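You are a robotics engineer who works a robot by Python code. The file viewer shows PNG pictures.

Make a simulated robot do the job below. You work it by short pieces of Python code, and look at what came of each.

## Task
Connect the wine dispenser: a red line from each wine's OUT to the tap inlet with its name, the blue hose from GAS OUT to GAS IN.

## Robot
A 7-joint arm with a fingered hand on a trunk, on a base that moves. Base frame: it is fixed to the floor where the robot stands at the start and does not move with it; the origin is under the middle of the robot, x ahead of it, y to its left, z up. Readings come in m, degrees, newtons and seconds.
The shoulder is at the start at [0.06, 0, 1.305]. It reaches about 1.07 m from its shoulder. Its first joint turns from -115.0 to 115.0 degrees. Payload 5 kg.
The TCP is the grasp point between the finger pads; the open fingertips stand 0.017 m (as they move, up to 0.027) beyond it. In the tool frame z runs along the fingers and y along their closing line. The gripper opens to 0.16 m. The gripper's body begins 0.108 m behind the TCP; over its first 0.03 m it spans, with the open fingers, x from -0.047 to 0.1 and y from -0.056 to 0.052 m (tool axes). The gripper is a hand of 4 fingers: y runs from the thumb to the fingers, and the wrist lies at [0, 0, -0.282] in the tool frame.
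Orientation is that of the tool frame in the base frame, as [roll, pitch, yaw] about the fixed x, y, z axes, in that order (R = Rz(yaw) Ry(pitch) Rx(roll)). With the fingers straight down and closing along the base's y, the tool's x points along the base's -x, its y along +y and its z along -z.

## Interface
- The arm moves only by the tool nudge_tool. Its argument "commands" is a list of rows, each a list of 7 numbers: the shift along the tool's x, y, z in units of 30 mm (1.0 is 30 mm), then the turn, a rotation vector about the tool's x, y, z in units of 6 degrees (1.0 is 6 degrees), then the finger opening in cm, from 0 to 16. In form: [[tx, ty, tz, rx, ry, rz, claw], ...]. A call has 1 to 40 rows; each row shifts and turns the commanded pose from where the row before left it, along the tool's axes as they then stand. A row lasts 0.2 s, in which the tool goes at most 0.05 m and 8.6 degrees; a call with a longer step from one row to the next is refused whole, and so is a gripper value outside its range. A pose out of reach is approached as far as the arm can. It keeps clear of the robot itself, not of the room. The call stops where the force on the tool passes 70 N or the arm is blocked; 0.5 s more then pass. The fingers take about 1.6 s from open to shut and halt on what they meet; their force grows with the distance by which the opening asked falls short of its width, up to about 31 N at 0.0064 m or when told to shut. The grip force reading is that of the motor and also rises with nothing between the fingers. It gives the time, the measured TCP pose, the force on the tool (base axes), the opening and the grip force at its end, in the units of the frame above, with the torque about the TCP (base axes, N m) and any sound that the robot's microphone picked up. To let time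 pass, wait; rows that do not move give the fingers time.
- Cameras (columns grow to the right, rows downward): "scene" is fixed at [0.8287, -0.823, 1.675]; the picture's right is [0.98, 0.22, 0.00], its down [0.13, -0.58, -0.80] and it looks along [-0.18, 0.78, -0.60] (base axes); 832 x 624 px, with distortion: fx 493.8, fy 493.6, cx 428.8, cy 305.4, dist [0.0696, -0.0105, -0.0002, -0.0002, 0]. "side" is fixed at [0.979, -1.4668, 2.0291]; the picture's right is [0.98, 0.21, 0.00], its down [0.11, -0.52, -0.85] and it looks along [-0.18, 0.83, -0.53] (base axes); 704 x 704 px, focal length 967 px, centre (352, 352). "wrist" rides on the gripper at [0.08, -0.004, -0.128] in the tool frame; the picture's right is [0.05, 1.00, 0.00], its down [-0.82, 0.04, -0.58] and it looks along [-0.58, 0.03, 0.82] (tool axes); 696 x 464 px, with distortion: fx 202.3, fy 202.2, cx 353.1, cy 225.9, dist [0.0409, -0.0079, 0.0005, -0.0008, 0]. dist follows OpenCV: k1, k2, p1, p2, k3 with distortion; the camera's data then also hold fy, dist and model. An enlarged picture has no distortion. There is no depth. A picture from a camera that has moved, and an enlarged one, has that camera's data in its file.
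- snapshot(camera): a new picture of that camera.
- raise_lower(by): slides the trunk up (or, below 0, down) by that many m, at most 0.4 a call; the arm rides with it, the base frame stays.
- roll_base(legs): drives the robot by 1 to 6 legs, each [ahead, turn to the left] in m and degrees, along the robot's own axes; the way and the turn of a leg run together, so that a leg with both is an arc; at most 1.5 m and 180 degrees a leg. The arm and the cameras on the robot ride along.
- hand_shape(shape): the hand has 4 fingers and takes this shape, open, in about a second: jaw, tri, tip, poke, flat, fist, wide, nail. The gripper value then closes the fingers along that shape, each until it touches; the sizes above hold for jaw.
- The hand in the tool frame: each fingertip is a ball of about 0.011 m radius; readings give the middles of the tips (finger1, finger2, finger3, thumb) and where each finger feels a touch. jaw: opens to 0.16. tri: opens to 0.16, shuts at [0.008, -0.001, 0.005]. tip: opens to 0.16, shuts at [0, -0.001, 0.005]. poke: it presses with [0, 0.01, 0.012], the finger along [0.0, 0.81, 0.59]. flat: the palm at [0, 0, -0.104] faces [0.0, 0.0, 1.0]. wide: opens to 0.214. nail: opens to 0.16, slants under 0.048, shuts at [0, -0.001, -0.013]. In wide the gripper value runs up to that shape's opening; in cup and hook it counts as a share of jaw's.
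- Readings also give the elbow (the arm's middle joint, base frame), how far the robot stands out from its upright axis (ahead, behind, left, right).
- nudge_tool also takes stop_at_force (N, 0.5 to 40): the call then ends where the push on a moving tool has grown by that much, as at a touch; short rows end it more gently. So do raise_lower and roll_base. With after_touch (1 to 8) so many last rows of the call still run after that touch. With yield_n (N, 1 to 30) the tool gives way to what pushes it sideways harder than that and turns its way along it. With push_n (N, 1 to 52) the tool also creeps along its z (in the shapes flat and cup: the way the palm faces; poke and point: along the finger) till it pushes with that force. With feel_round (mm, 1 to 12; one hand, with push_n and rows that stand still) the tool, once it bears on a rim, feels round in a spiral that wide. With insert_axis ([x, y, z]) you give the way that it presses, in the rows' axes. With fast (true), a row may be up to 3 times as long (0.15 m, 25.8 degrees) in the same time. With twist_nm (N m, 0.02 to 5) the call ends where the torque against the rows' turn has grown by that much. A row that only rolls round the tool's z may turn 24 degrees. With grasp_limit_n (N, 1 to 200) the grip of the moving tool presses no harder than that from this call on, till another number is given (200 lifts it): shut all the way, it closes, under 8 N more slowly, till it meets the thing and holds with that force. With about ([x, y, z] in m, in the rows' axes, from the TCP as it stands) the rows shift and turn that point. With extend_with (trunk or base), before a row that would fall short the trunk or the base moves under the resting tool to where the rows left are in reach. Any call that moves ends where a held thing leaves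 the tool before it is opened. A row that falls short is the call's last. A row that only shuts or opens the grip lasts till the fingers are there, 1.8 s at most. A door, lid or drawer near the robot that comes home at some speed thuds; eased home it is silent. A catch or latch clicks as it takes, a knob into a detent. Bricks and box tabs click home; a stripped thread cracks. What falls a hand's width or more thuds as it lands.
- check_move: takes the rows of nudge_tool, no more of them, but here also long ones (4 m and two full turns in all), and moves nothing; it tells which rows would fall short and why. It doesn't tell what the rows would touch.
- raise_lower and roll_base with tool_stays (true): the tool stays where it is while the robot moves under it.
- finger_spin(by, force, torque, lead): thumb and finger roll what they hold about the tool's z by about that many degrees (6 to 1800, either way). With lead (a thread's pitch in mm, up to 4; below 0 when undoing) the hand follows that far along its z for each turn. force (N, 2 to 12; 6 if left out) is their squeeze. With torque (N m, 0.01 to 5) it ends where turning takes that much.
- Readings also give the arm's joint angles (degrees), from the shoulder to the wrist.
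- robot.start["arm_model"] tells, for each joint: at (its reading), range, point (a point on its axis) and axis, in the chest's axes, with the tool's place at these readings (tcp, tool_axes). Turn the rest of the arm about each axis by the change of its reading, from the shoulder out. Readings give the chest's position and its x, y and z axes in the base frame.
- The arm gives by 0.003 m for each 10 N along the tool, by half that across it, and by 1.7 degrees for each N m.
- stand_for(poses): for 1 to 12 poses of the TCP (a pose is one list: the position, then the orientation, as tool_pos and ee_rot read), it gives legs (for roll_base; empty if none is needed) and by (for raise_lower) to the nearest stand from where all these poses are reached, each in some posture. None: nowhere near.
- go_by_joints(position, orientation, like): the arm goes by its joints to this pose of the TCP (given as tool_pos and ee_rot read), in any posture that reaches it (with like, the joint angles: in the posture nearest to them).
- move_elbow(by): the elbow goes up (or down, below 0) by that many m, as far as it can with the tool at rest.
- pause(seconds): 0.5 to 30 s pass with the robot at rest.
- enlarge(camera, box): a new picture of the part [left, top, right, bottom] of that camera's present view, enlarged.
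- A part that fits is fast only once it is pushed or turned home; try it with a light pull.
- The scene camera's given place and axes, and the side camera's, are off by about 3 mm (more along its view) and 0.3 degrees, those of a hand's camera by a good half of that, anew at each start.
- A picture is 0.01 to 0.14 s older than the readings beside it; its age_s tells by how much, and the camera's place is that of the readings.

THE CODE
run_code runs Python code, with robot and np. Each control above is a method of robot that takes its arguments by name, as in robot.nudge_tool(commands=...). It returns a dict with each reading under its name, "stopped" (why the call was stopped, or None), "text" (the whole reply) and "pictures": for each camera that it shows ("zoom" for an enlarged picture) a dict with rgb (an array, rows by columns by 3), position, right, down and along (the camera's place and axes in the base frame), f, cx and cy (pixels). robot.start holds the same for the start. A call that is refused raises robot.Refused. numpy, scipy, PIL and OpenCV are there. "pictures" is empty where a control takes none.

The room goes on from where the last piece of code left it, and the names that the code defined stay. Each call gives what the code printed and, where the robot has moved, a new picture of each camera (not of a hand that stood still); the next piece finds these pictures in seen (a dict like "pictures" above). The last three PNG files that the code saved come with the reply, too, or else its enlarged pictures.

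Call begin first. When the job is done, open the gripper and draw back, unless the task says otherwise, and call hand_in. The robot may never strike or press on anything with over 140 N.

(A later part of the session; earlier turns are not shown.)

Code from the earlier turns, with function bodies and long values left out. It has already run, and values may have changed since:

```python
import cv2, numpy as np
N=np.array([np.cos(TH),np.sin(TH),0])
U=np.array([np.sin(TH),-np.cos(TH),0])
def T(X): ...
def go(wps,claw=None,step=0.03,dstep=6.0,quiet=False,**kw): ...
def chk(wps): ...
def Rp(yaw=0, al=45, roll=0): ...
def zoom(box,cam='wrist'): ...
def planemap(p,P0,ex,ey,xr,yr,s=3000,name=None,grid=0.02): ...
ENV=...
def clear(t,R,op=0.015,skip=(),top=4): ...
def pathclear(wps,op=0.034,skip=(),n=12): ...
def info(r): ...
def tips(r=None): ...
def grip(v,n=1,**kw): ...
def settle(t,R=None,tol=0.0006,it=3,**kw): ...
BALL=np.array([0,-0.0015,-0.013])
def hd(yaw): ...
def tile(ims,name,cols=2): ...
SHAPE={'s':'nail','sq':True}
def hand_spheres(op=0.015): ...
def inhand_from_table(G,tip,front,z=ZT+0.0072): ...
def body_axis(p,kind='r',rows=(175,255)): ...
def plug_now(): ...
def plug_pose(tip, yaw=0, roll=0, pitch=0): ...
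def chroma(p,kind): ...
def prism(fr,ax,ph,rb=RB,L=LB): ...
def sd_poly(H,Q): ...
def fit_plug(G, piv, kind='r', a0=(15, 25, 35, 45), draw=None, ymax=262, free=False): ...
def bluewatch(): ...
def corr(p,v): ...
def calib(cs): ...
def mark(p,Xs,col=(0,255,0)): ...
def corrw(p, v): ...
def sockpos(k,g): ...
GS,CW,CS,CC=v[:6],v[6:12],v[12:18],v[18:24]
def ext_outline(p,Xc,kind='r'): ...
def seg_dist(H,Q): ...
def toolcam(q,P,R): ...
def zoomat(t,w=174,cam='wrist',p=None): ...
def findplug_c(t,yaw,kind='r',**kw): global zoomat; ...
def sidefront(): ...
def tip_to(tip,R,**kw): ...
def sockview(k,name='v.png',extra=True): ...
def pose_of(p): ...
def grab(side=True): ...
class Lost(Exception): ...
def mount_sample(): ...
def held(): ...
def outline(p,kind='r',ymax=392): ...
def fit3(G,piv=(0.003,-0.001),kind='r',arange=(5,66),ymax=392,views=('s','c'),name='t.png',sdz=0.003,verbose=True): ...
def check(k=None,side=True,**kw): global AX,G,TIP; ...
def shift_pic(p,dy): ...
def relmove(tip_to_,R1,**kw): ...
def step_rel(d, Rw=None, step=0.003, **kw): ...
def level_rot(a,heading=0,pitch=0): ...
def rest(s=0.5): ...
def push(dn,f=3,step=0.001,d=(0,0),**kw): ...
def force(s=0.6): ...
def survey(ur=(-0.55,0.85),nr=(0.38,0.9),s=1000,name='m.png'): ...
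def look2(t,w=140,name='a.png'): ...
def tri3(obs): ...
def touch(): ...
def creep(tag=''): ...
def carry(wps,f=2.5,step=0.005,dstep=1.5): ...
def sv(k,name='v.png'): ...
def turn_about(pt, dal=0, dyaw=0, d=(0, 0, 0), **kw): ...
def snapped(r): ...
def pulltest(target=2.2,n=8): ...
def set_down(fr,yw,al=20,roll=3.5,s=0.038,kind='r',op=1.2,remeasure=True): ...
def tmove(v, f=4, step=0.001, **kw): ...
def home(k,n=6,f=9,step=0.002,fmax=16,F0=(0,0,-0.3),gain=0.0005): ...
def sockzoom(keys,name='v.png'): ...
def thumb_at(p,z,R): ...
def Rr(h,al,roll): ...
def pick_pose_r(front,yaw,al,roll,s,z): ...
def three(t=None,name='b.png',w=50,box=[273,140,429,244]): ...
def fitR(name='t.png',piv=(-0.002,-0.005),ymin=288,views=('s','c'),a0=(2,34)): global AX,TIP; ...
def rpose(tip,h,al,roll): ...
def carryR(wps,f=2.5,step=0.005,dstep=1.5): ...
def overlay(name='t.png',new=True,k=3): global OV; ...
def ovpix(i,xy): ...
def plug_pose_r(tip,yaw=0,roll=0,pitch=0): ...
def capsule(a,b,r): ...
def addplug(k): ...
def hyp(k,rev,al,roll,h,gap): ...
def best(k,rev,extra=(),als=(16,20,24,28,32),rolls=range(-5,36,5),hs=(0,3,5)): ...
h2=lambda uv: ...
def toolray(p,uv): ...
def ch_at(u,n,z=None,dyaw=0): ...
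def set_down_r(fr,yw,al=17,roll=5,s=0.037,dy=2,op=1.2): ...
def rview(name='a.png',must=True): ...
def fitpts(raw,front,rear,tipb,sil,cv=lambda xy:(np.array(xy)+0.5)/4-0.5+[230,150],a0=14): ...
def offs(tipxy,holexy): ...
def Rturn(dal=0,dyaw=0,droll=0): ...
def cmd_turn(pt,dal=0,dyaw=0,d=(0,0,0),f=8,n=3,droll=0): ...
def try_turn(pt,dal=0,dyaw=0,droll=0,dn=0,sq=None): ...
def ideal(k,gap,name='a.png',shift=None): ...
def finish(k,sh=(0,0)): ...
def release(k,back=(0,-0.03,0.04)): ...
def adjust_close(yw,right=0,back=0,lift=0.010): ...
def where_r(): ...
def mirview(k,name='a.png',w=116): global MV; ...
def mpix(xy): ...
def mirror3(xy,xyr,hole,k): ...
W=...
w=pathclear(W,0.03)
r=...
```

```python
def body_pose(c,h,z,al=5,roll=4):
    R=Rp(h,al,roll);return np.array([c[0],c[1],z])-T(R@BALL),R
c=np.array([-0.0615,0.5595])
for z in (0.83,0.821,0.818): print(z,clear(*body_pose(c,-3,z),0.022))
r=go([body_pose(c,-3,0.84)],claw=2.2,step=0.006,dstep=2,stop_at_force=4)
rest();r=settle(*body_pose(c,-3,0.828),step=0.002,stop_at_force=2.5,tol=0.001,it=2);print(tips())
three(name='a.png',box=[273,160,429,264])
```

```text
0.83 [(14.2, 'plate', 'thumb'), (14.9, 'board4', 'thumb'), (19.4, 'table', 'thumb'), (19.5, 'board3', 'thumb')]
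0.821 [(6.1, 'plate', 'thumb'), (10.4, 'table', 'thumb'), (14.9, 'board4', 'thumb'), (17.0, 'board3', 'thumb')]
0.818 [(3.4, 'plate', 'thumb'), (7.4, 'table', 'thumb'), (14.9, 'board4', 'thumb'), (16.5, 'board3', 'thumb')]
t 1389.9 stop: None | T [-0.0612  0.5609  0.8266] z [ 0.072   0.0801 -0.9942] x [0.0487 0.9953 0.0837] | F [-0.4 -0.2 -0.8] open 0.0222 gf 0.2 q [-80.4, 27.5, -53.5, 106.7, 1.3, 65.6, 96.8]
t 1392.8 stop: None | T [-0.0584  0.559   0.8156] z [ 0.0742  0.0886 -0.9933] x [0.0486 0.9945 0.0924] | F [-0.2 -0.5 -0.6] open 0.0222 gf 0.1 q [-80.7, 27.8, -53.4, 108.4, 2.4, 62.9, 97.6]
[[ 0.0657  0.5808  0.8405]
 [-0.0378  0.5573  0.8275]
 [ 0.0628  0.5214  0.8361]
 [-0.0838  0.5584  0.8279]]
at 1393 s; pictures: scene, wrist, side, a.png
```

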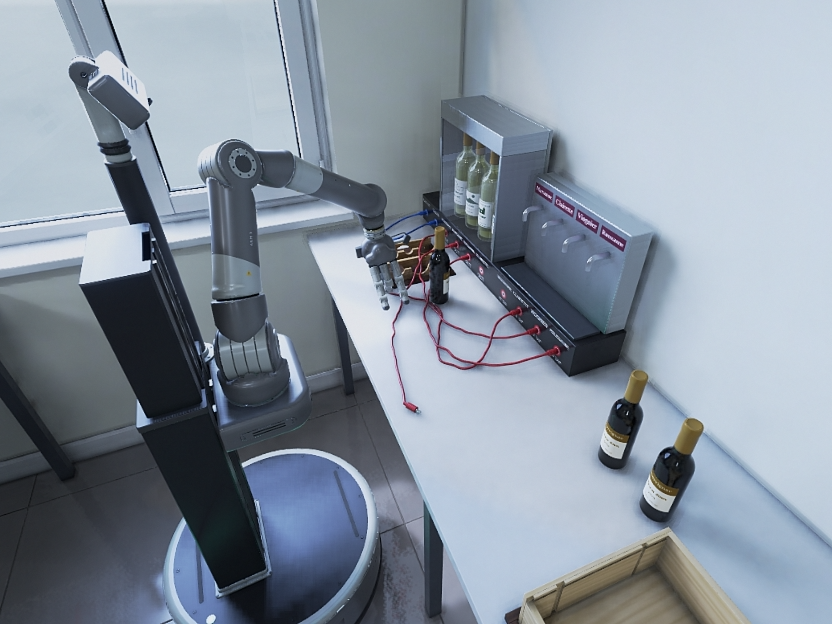

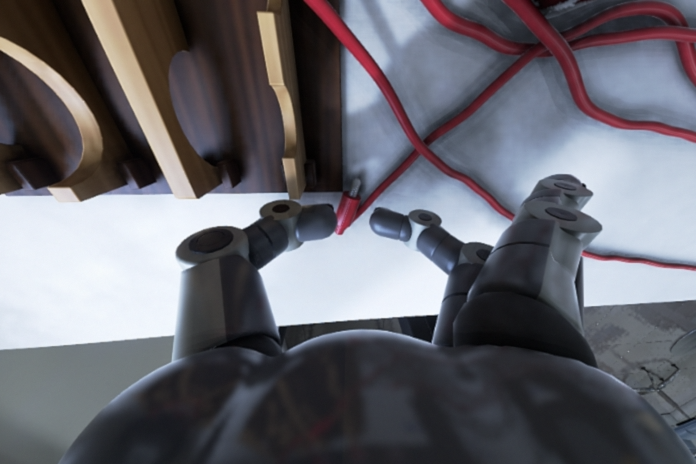

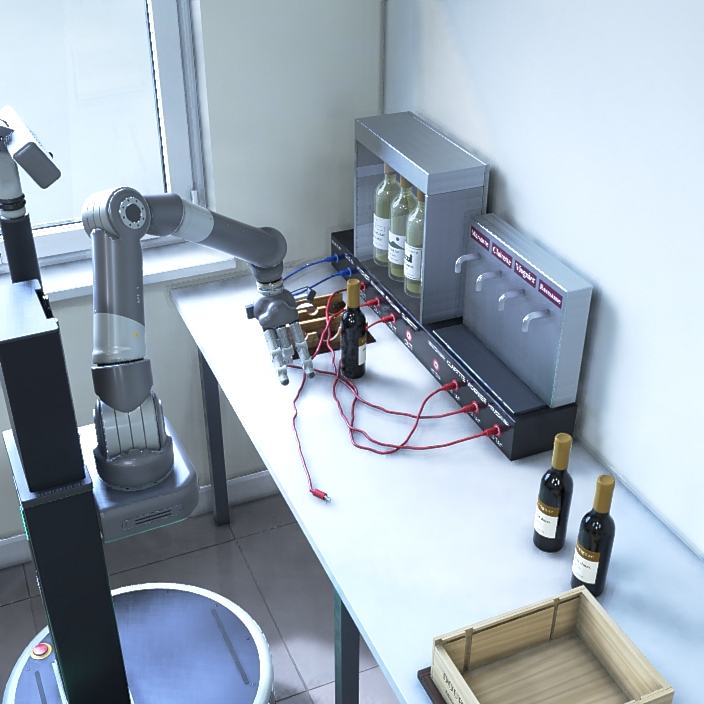

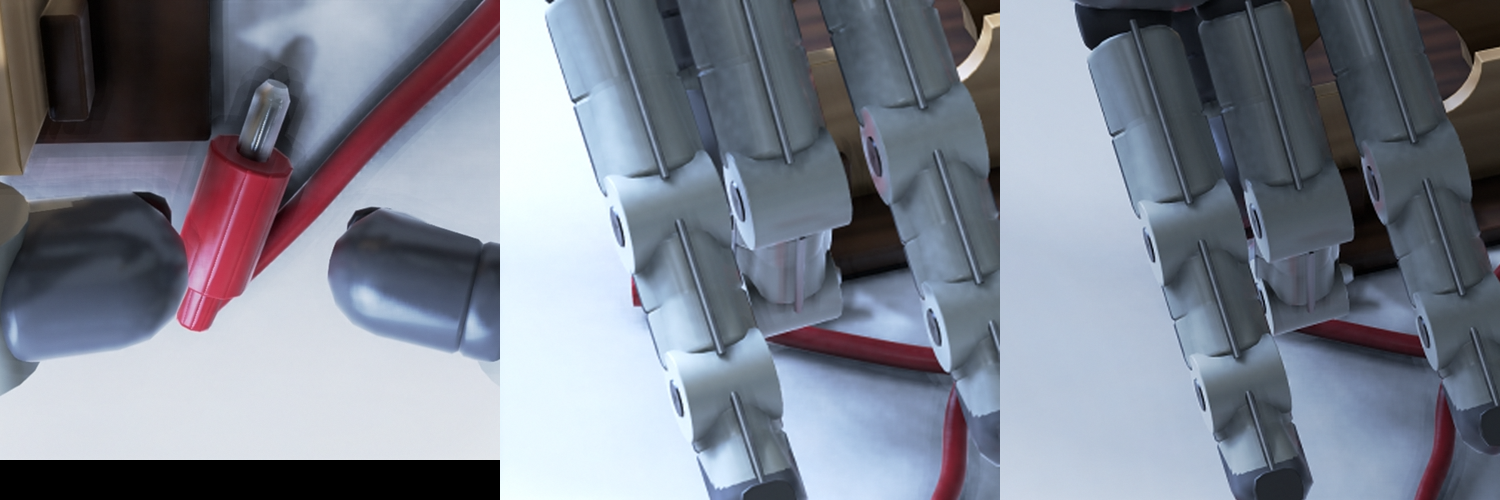

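```python
tmove([-0.0028,0,0],2.5);r=tmove([0,0,-0.0085],1.8);force();print(tips())
ims=[zoom([273,160,429,264])]
grip(0,3,grasp_limit_n=3);force();print(tips());ims.append(zoom([273,160,429,264]));tile(ims,'a.png',2)
```

```text
at [-0.0624  0.5591  0.8068] mean F [ 0.  -0.1 -0.1] torque [ 0.01 -0.01  0.  ] gf 0.1 []
[[ 0.0615  0.5812  0.832 ]
 [-0.0419  0.5575  0.8187]
 [ 0.0587  0.5218  0.8278]
 [-0.0879  0.5585  0.8191]]
t 1397.6 stop: None | T [-0.0609  0.5599  0.8075] z [ 0.0776  0.0867 -0.9932] x [0.0486 0.9947 0.0906] | F [ 2.1 -0.1  1.2] open 0.0103 gf 2.9 q [-80.0, 28.9, -52.6, 108.3, 3.5, 62.2, 97.5]
    mean force: [0.38, -0.98, 0.17] | touch: [-, [0.0065, 0.0076, -0.0019], -, [-0.0084, -0.0107, -0.0015]]
   at [-0.061   0.5598  0.8075] mean F [ 2.4 -0.1  0.4] torque [-0.01  0.06 -0.04] gf 2.5 ['touch: [-, [0.0066, 0.0081, -0.0022], -, [-0.0077, -0.0109, -0.0025]]']
[[ 0.0505  0.5837  0.8233]
 [-0.0473  0.5582  0.8192]
 [ 0.0496  0.5237  0.8184]
 [-0.0806  0.5594  0.8203]]
at 1398 s; pictures: scene, wrist, side, a.png
```

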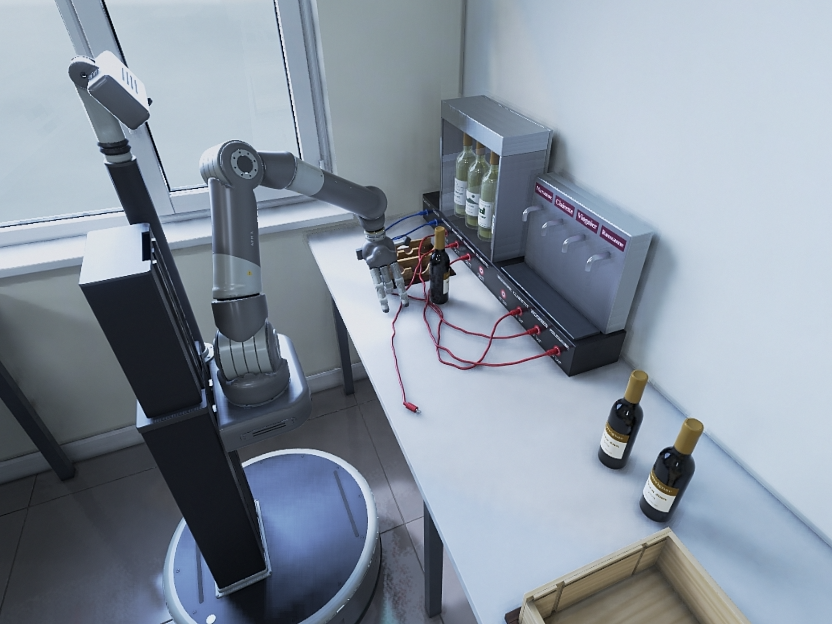

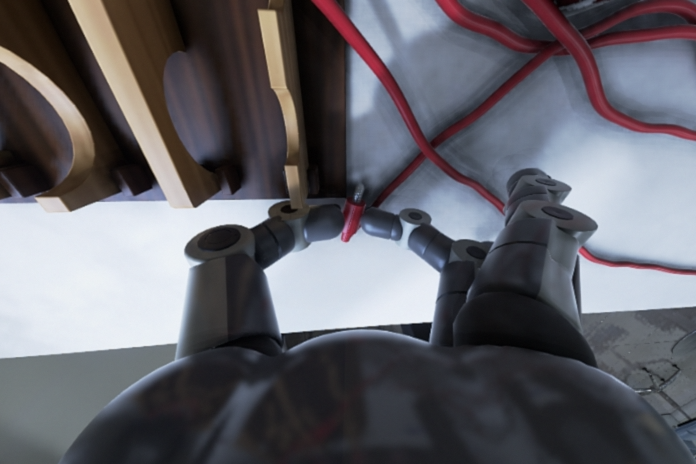

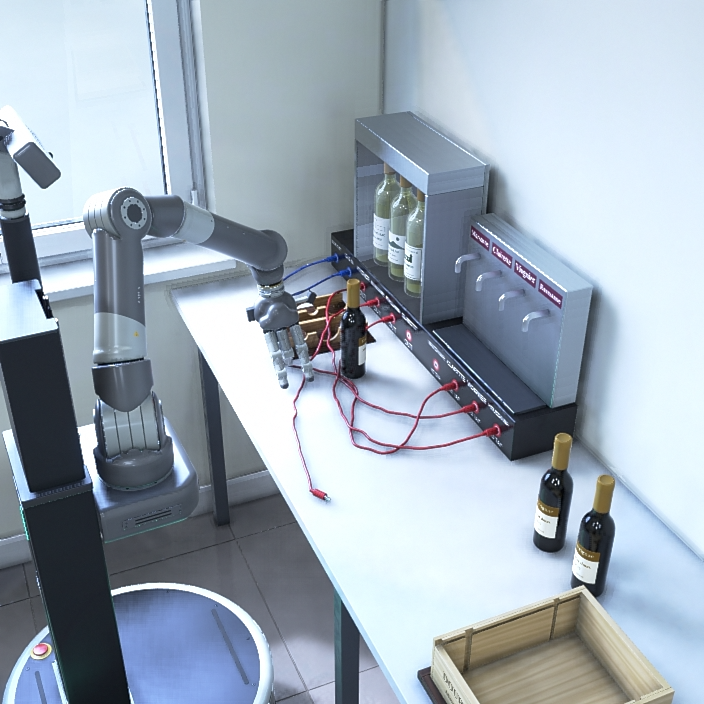

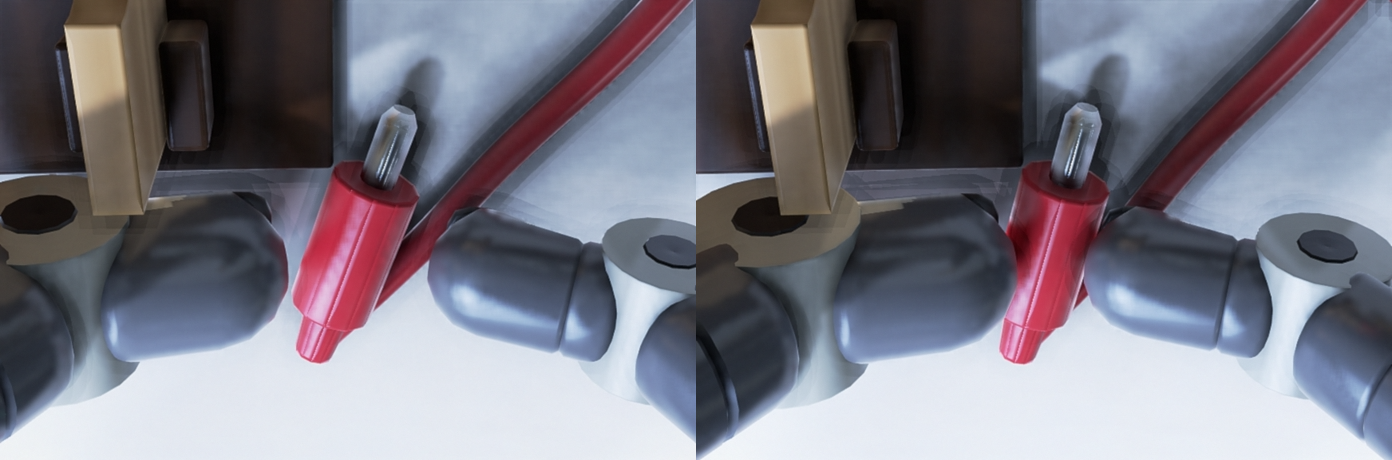

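```python
BB=[273,160,429,264]
tmove([0.002,-0.001,0],4);force();ims=[zoom(BB)]
tmove([0.003,-0.015,0],3,step=0.002);force();ims.append(zoom(BB))
tmove([0.012,-0.025,0],3,step=0.003);force();ims.append(zoom(BB))
tile(ims,'a.png',3);print(tips())
```

```text
at [-0.0595  0.5581  0.8053] mean F [-0.2  0.   0.1] torque [ 0.01 -0.01  0.04] gf 2.9 ['touch: [-, [0.0023, 0.0043, -0.004], -, [0.0006, -0.0084, -0.0023]]']
   at [-0.055   0.543   0.8063] mean F [0.3 0.2 0. ] torque [ 0.02 -0.01 -0.01] gf 2.8 ['touch: [-, [0.001, 0.0053, -0.0032], -, [0.001, -0.0089, -0.0021]]']
   at [-0.0447  0.5194  0.8042] mean F [0.2 0.4 0.6] torque [0.01 0.03 0.  ] gf 3.1 ['touch: [-, [-0.0009, 0.0057, -0.0032], -, [0.0003, -0.0089, -0.0015]]']
[[ 0.0657  0.5421  0.8188]
 [-0.0332  0.518   0.8176]
 [ 0.0637  0.4829  0.8134]
 [-0.0643  0.519   0.817 ]]
at 1405 s; pictures: scene, wrist, side
```

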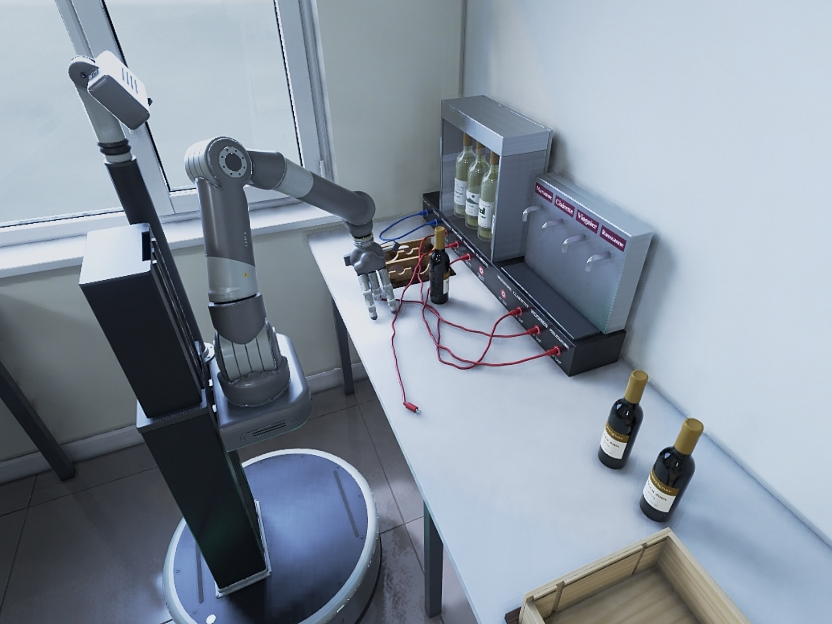

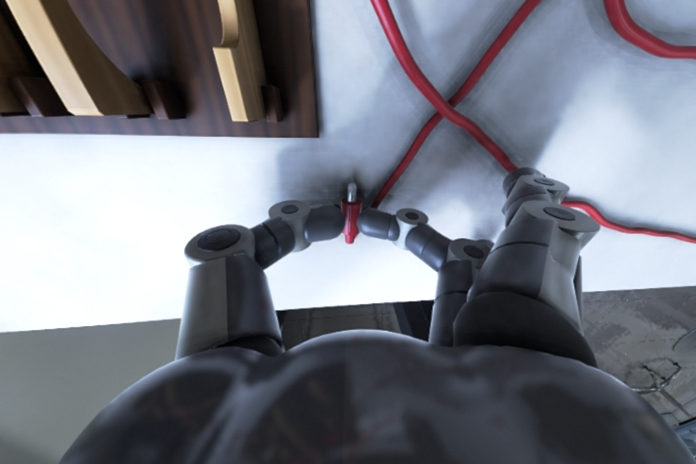

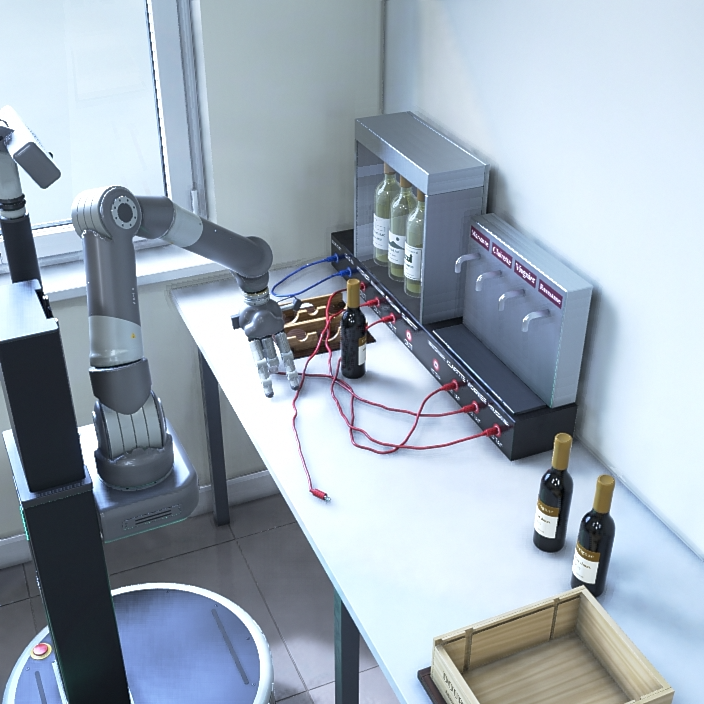

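```python
SHAPE['sq']=0.5
tmove([0,0,0.005],3);force();ims=[zoom(BB)]
W=[body_pose((-0.035,0.50),20,0.825,3,8),body_pose((-0.025,0.485),55,0.826,0,10),body_pose((-0.025,0.475),90,0.826,0,10)]
w=pathclear(W,0.008);r=chk(W)
if min(w)[0]>5:
    for x in W:
        r=go([x],step=0.004,dstep=3,stop_at_force=2.5);ims.append(zoom(BB))
        if r['stopped'] or r['opening']<0.004: break
tile(ims,'a.png',2)
```

```text
at [-0.0435  0.52    0.8114] mean F [ 0.3  0.2 -0.4] torque [ 0.02 -0.   -0.01] gf 3.1 ['touch: [-, [0.0002, 0.005, -0.0032], -, [-0.0001, -0.0088, -0.0011]]']
clear [(12.8, 'table', 'thumb'), (12.3, 'table', 'thumb'), (12.4, 'table', 'thumb')]
every row is in reach
fingertips at the last pose, as now bent (base frame): [[0.445, 0.385, 0.836], [0.384, 0.304, 0.827], [0.48, 0.336, 0.836], [0.359, 0.286, 0.824]]
t 1409.5 stop: None | T [-0.0326  0.5014  0.8115] z [ 0.1133  0.089  -0.9896] x [-0.3531  0.9346  0.0436] | F [-0.2 -0.5 -0.2] open 0.0083 gf 3.0 q [-86.5, 18.8, -52.1, 118.3, -7.3, 58.6, 86.4]
    touch: [-, [0.0002, 0.0059, -0.003], -, [0.005, -0.0093, -0.0031]]
t 1412.4 stop: None | T [-0.0235  0.4873  0.8131] z [ 0.0991  0.1489 -0.9839] x [-0.8161  0.5778  0.0052] | F [ 0.7 -0.2  0.2] open 0.0083 gf 2.7 q [-85.4, 11.9, -46.9, 123.6, -15.8, 53.1, 63.8]
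    touch: [-, [0.001, 0.0065, -0.0025], -, [0.0039, -0.0092, -0.0032]]
t 1415.3 stop: None | T [-0.024   0.4777  0.8159] z [ 0.0025  0.1719 -0.9851] x [-1.     -0.0052 -0.0035] | F [-0.9 -0.2 -0.3] open 0.0083 gf 3.2 q [-80.7, 5.9, -41.2, 128.3, -16.5, 46.7, 32.6]
    touch: [-, [0.0008, 0.0064, -0.0029], -, [0.0033, -0.0095, -0.0024]]
at 1415 s; pictures: scene, wrist, side, a.png
```

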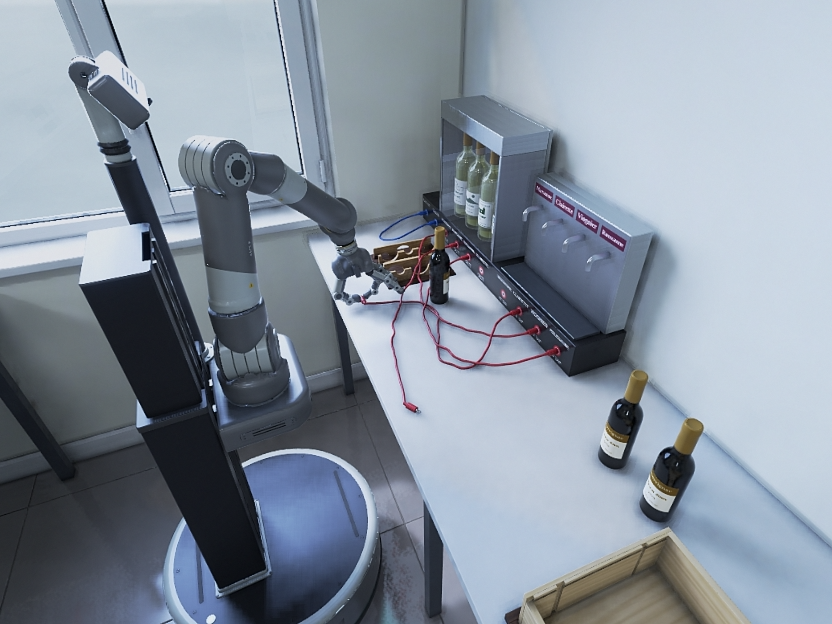

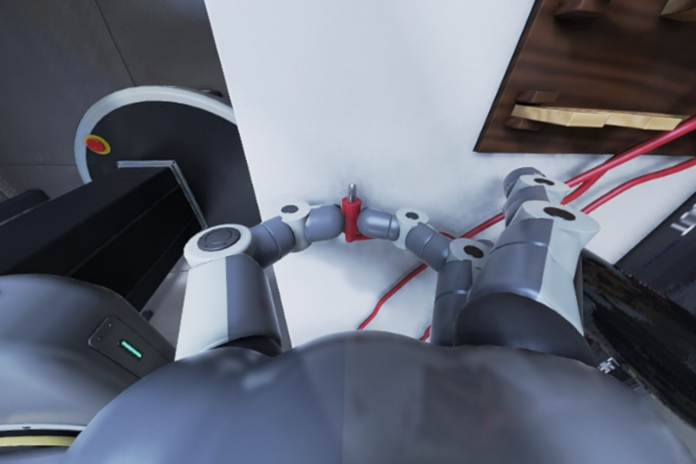

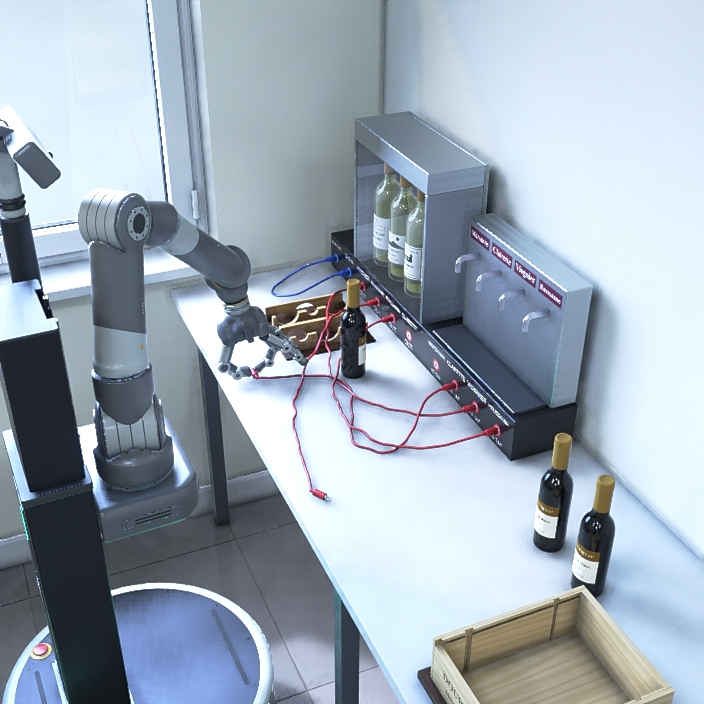

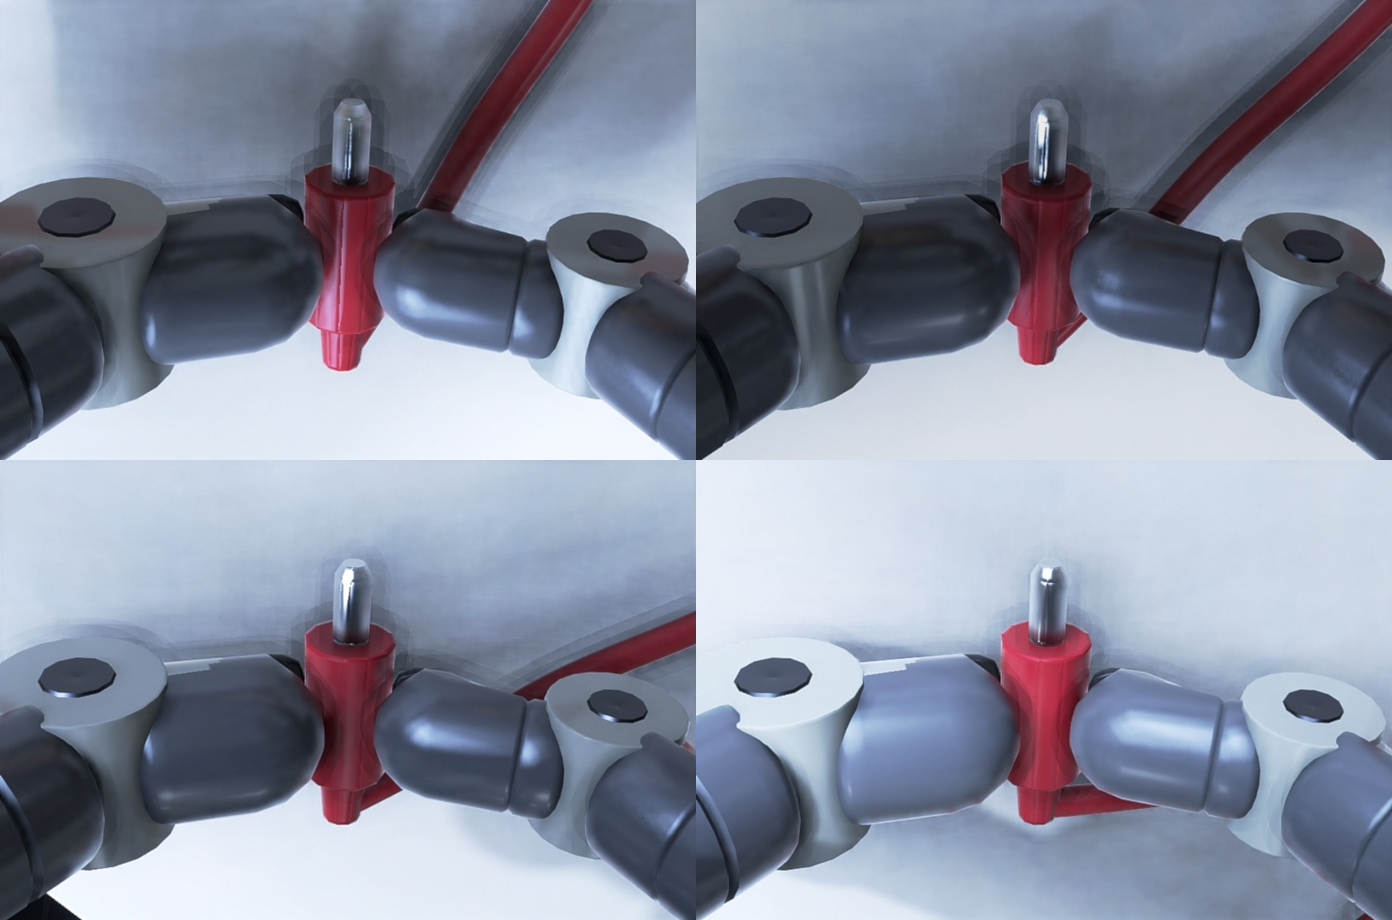

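```python
W=[body_pose((-0.012,0.47),125,0.826,0,10),body_pose((-0.02,0.468),160,0.825,0,8),body_pose((-0.10,0.47),165,0.824,0,7),body_pose((-0.20,0.47),165,0.824,0,7)]
w=pathclear(W,0.008);r=chk(W);ims=[]
if min(w)[0]>5 and 'every row' in r['text']:
    for x in W:
        r=go([x],step=0.005,dstep=3,stop_at_force=2.5);ims.append(zoom(BB))
        if r['stopped'] or r['opening']<0.004: break
    tile(ims,'a.png',2);survey(ur=(-0.45,0.5),s=1400)
```

```text
clear [(6.6, 'board4', 'f1'), (11.0, 'board4', 'f3'), (12.5, 'table', 'thumb'), (12.5, 'table', 'thumb')]
every row is in reach
fingertips at the last pose, as now bent (base frame): [[0.201, 0.531, 0.827], [0.263, 0.45, 0.823], [0.258, 0.552, 0.827], [0.274, 0.421, 0.822]]
t 1418.2 stop: None | T [-0.0141  0.474   0.8127] z [-0.0991  0.1405 -0.9851] x [-0.8171 -0.5764  0.    ] | F [-0.6 -0.5  0.1] open 0.0083 gf 3.1 q [-74.0, 2.5, -38.3, 131.8, -9.1, 42.3, -9.6]
    touch: [-, [0.0019, 0.0064, -0.0026], -, [0.0013, -0.0079, -0.0034]]
t 1420.9 stop: None | T [-0.0229  0.4702  0.8107] z [-0.1373  0.045  -0.9895] x [-0.3453 -0.9385  0.0052] | F [-1.5  0.7  0.1] open 0.0083 gf 2.6 q [-67.6, 5.2, -34.9, 129.1, -0.1, 47.2, -55.9]
    touch: [-, [-0.0007, 0.0063, -0.0037], -, [0.0032, -0.0092, -0.0032]]
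t 1424.6 stop: stopped in row 16: the held thing left the tool; the commanded pose is now the measured one | T [-0.0919  0.47    0.8131] z [-0.1184  0.0355 -0.9923] x [-0.274  -0.9617 -0.0017] | F [1.3 0.2 2.9] open 0.0 gf 0.1 q [-72.8, 12.1, -34.1, 120.8, 1.5, 51.4, -56.4]
    touch: [-, [-0.002, -0.0005, -0.0058], -, [-0.0048, -0.0029, -0.0056]] | stopped in row 16: the held thing left the tool; the commanded pose is now the measured one
at 1425 s; pictures: scene, wrist, side, a.png, m.png
```

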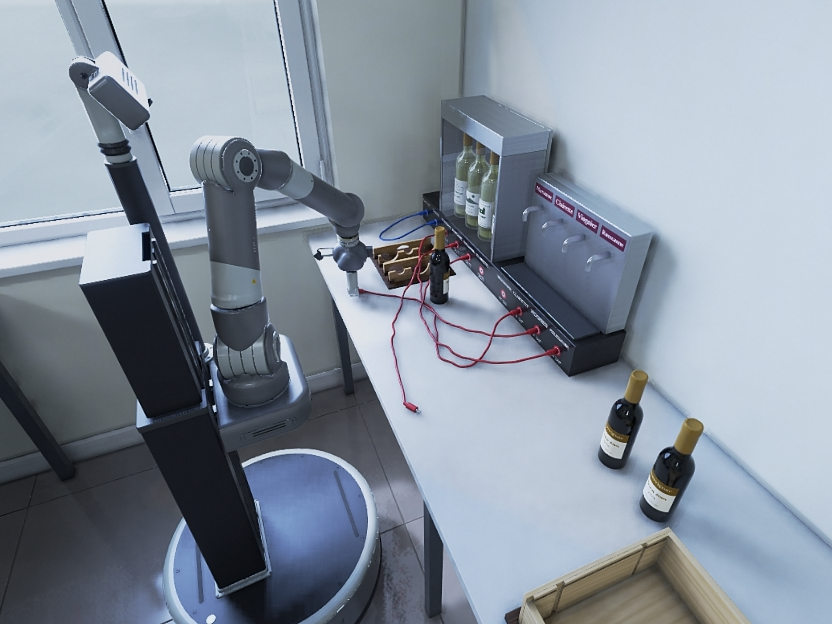

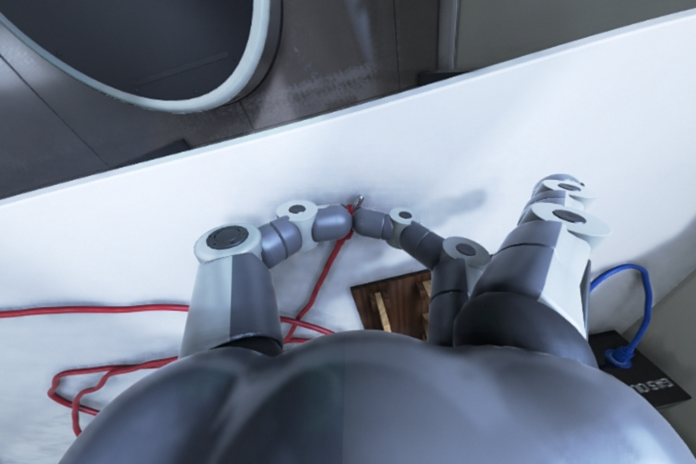

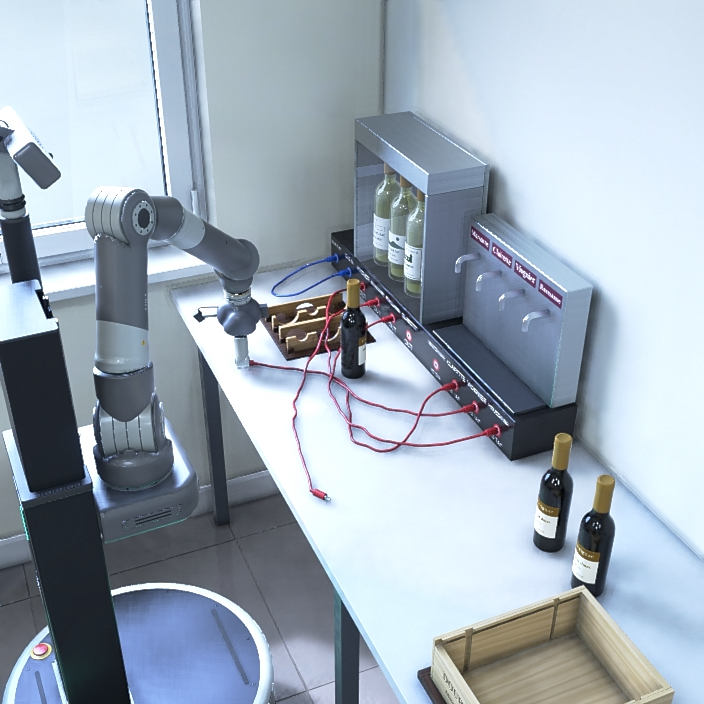

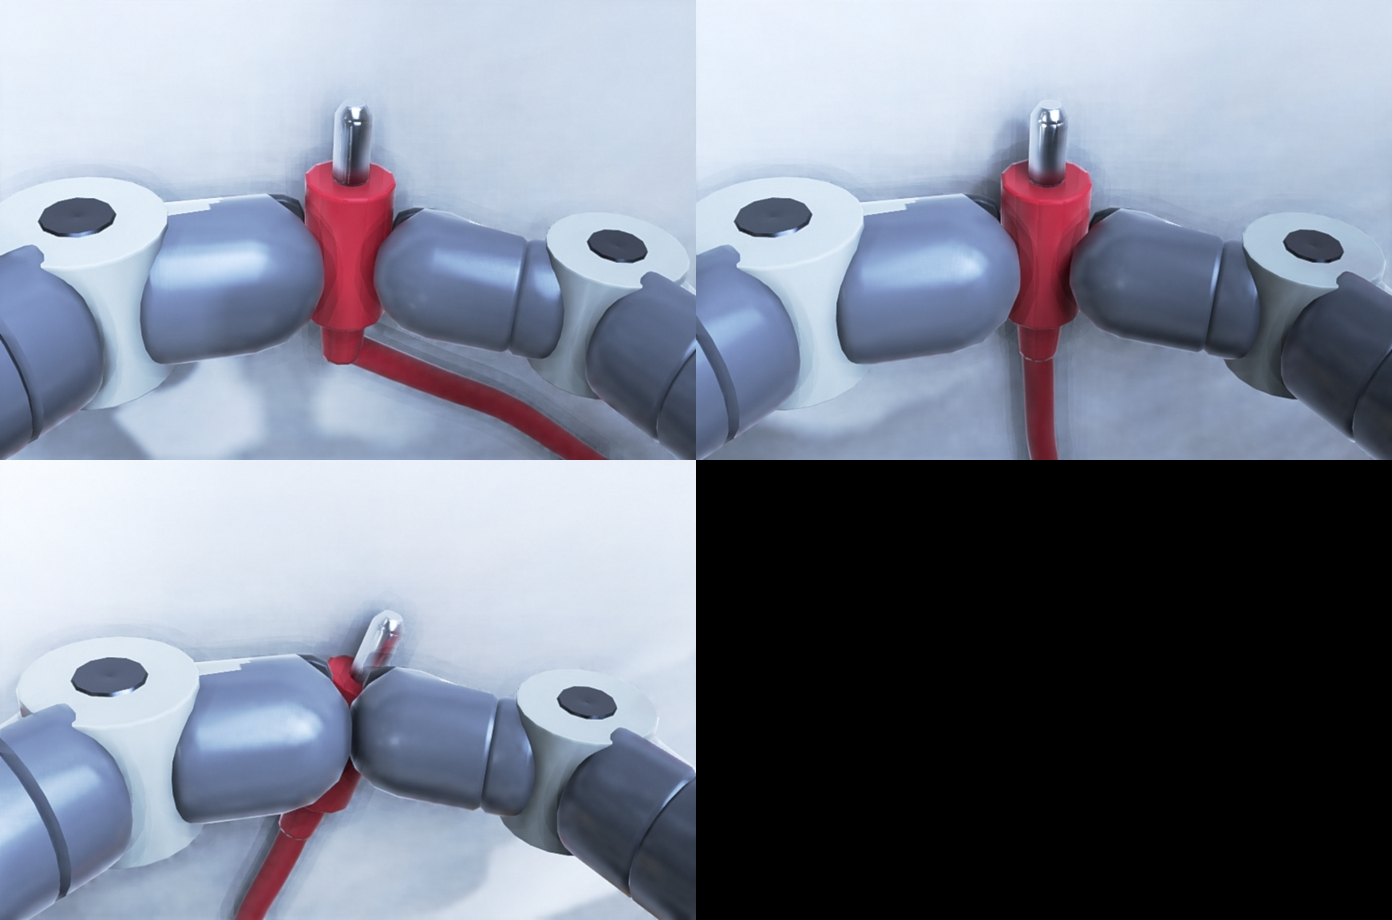

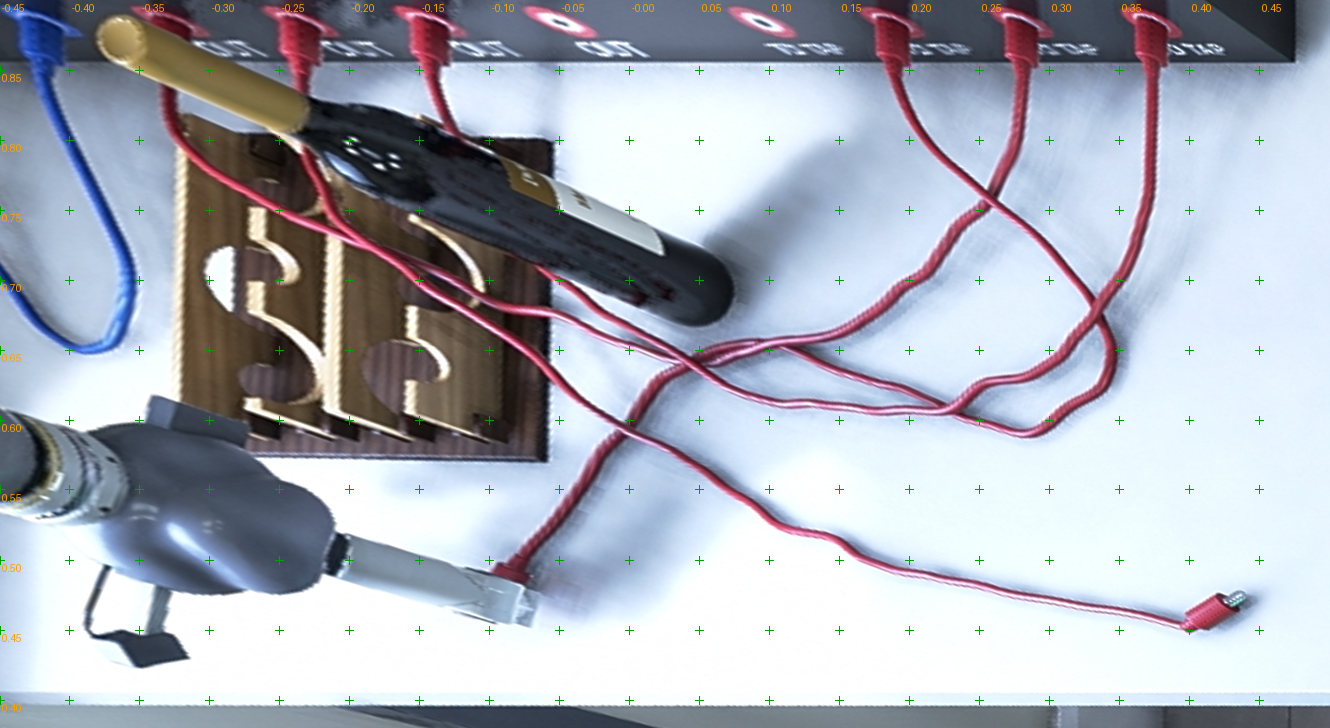

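```python
tmove([0,0,0.012],5,step=0.003);grip(1.2,2);SHAPE['sq']=False
fr=np.array([-0.10,0.465]);yw=140
W=[((-0.09,0.47,0.93),Rp(150,0,3)),((-0.10,0.47,0.96),Rp(60,0,0)),((-0.10,0.47,0.95),Rp(-20,-5,0)),pick_pose_r(fr,yw,18,5,-0.005,0.875),pick_pose_r(fr,yw,19,5,0.038,0.83)]
w=pathclear(W,0.012);r=chk(W)
if min(w)[0]>12 and 'every row' in r['text']:
    r=go(W[:3],step=0.012,dstep=5)
    r=go(W[3:4],step=0.008,dstep=3,stop_at_force=5);info(r);rest()
    o=findplug_c(fr-hd(yw)[:2]*0.013,yw,'r',w=116);print(o)
```

```text
t 1427.2 stop: None | T [-0.0923  0.4697  0.8242] z [-0.1167  0.0351 -0.9925] x [-0.274  -0.9617 -0.0017] | F [-0.   1.  -0.5] open 0.0115 gf 0.0 q [-73.0, 11.2, -34.2, 120.0, -0.1, 53.1, -55.9]
    mean force: [-0.02, -0.22, -0.04]
clear [(25.2, 'table', 'thumb'), (98.9, 'bottle', 'f3'), (99.5, 'bottle', 'f1'), (64.4, 'table', 'thumb'), (19.4, 'table', 'thumb')]
every row is in reach
fingertips at the last pose, as now bent (base frame): [[0.378, 0.22, 0.833], [0.358, 0.33, 0.83], [0.322, 0.226, 0.853], [0.361, 0.365, 0.829]]
t 1437.1 stop: None | T [-0.0999  0.4696  0.9512] z [-0.0335 -0.0768 -0.9965] x [ 0.3408  0.9364 -0.0837] | F [-0.2  0.6 -0.1] open 0.0116 gf 0.1 q [-88.4, 11.8, -52.8, 101.8, -11.5, 87.9, 117.9]
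t 1441.2 stop: None | T [-0.1023  0.4572  0.8626] z [-0.1369 -0.2941 -0.9459] x [ 0.6295  0.7115 -0.3123] | F [ 0.6  0.1 -0.1] open 0.0116 gf 0.1 q [-78.9, 23.1, -52.4, 107.3, 9.1, 88.1, 119.1]
   elbow [0.0731 0.2064 1.2931] chest [0.2405 0.0888 0.9476] head [0.2155, -0.1459, 37.4]
plug front [-0.0994  0.4745] yaw 142.2 len 29.6 width 13.9
(array([-0.0994,  0.4745]), np.float64(142.19346467948995))
at 1442 s; pictures: scene, wrist, side, m.png
```

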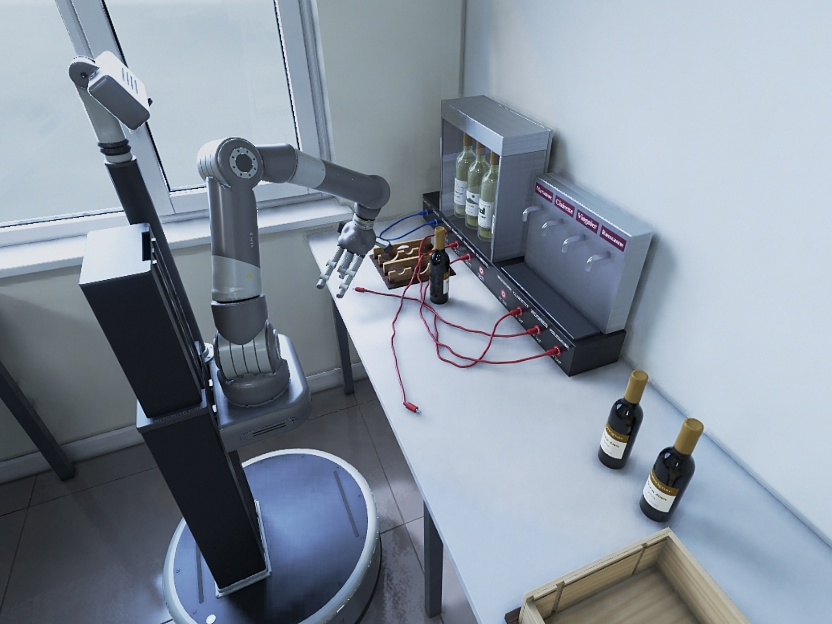

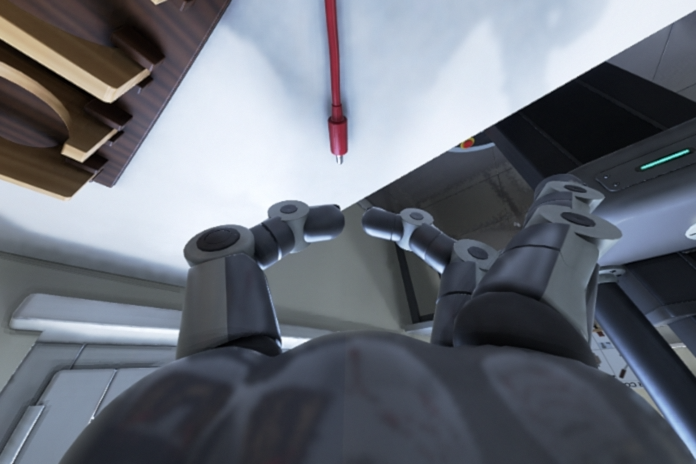

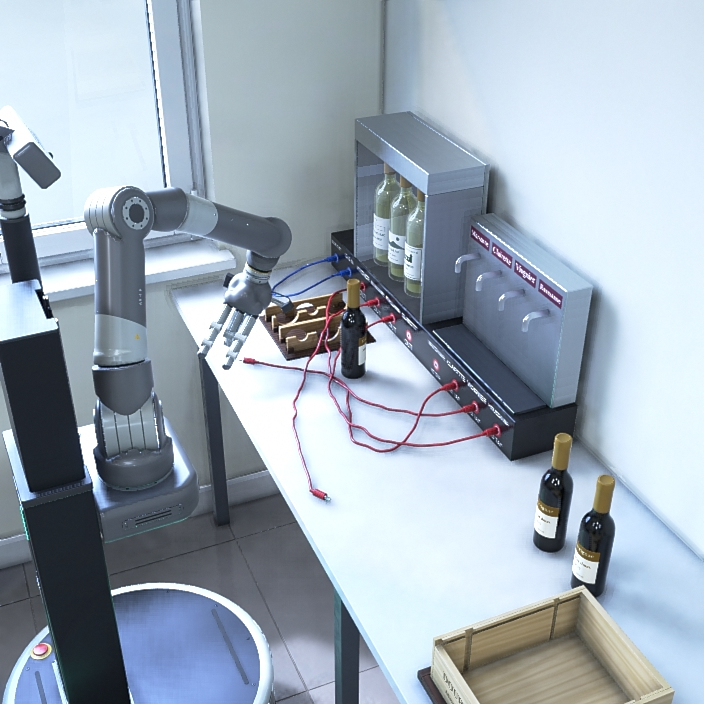

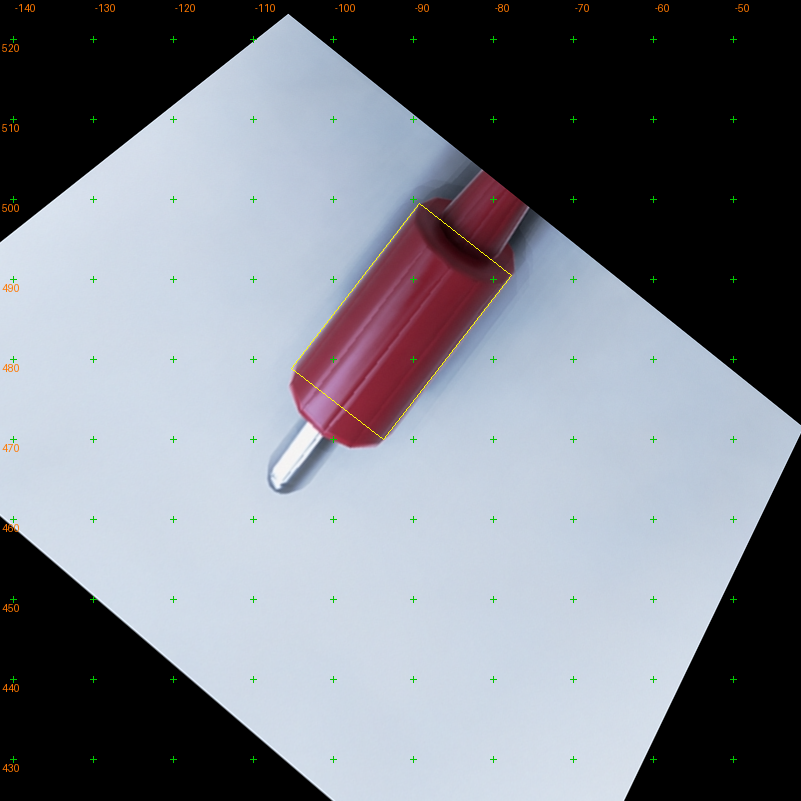

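```python
fr=np.array([-0.0998,0.474]);yw=142
pp=set_down_r(fr,yw,al=19,roll=5,s=0.039,dy=1)
r=tmove([0,0,-0.012],2.2);force();print(tips())
right,back=where_r();print(right,back)
rview().save('b.png')
```

```text
clear at table [(21.7, 'board3', 'thumb'), (22.2, 'plate', 'thumb'), (25.3, 'board4', 'thumb')]
t 1448.1 stop: None | T [-0.0754  0.4998  0.8088] z [-0.1335 -0.3077 -0.9421] x [ 0.5847  0.743  -0.3256] | F [-1.   0.5  0.6] open 0.0116 gf 0.1 q [-68.6, 30.8, -48.5, 105.9, 13.6, 86.4, 107.5]
t 1450.4 stop: stopped in row 9: the force on the tool changed by as much as was asked; the commanded pose now lies on the row's line, as far along as the tool got | T [-0.0763  0.4999  0.8011] z [-0.1335 -0.3077 -0.9421] x [ 0.5847  0.743  -0.3256] | F [-0.5 -0.   1.2] open 0.0114 gf 0.1 q [-68.4, 31.5, -48.1, 106.2, 14.5, 85.5, 107.4]
    touch: [-, -, -, [0.0052, -0.0179, -0.0031]] | stopped in row 9: the force on the tool changed by as much as was asked; the commanded pose now lies on the row's line, as far along as the tool got
   at [-0.0763  0.4999  0.8012] mean F [-0.   0.2  1.4] torque [0.02 0.02 0.01] gf 0.1 ['touch: [-, -, -, [0.0052, -0.0182, -0.0027]]']
[[ 0.0425  0.4535  0.8153]
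 [-0.0623  0.4939  0.8128]
 [ 0.0079  0.4082  0.8347]
 [-0.089   0.5148  0.813 ]]
cable x 330.5 front y 339
0.003961038961038961 0.003953488372093023
   F [-0.3  0.4  1.5] gf 0.1 idle y 0.124 touch: [-, -, -, [0.0052, -0.0182, -0.0027]]
at 1451 s; pictures: scene, wrist, side, a.png, b.png
```

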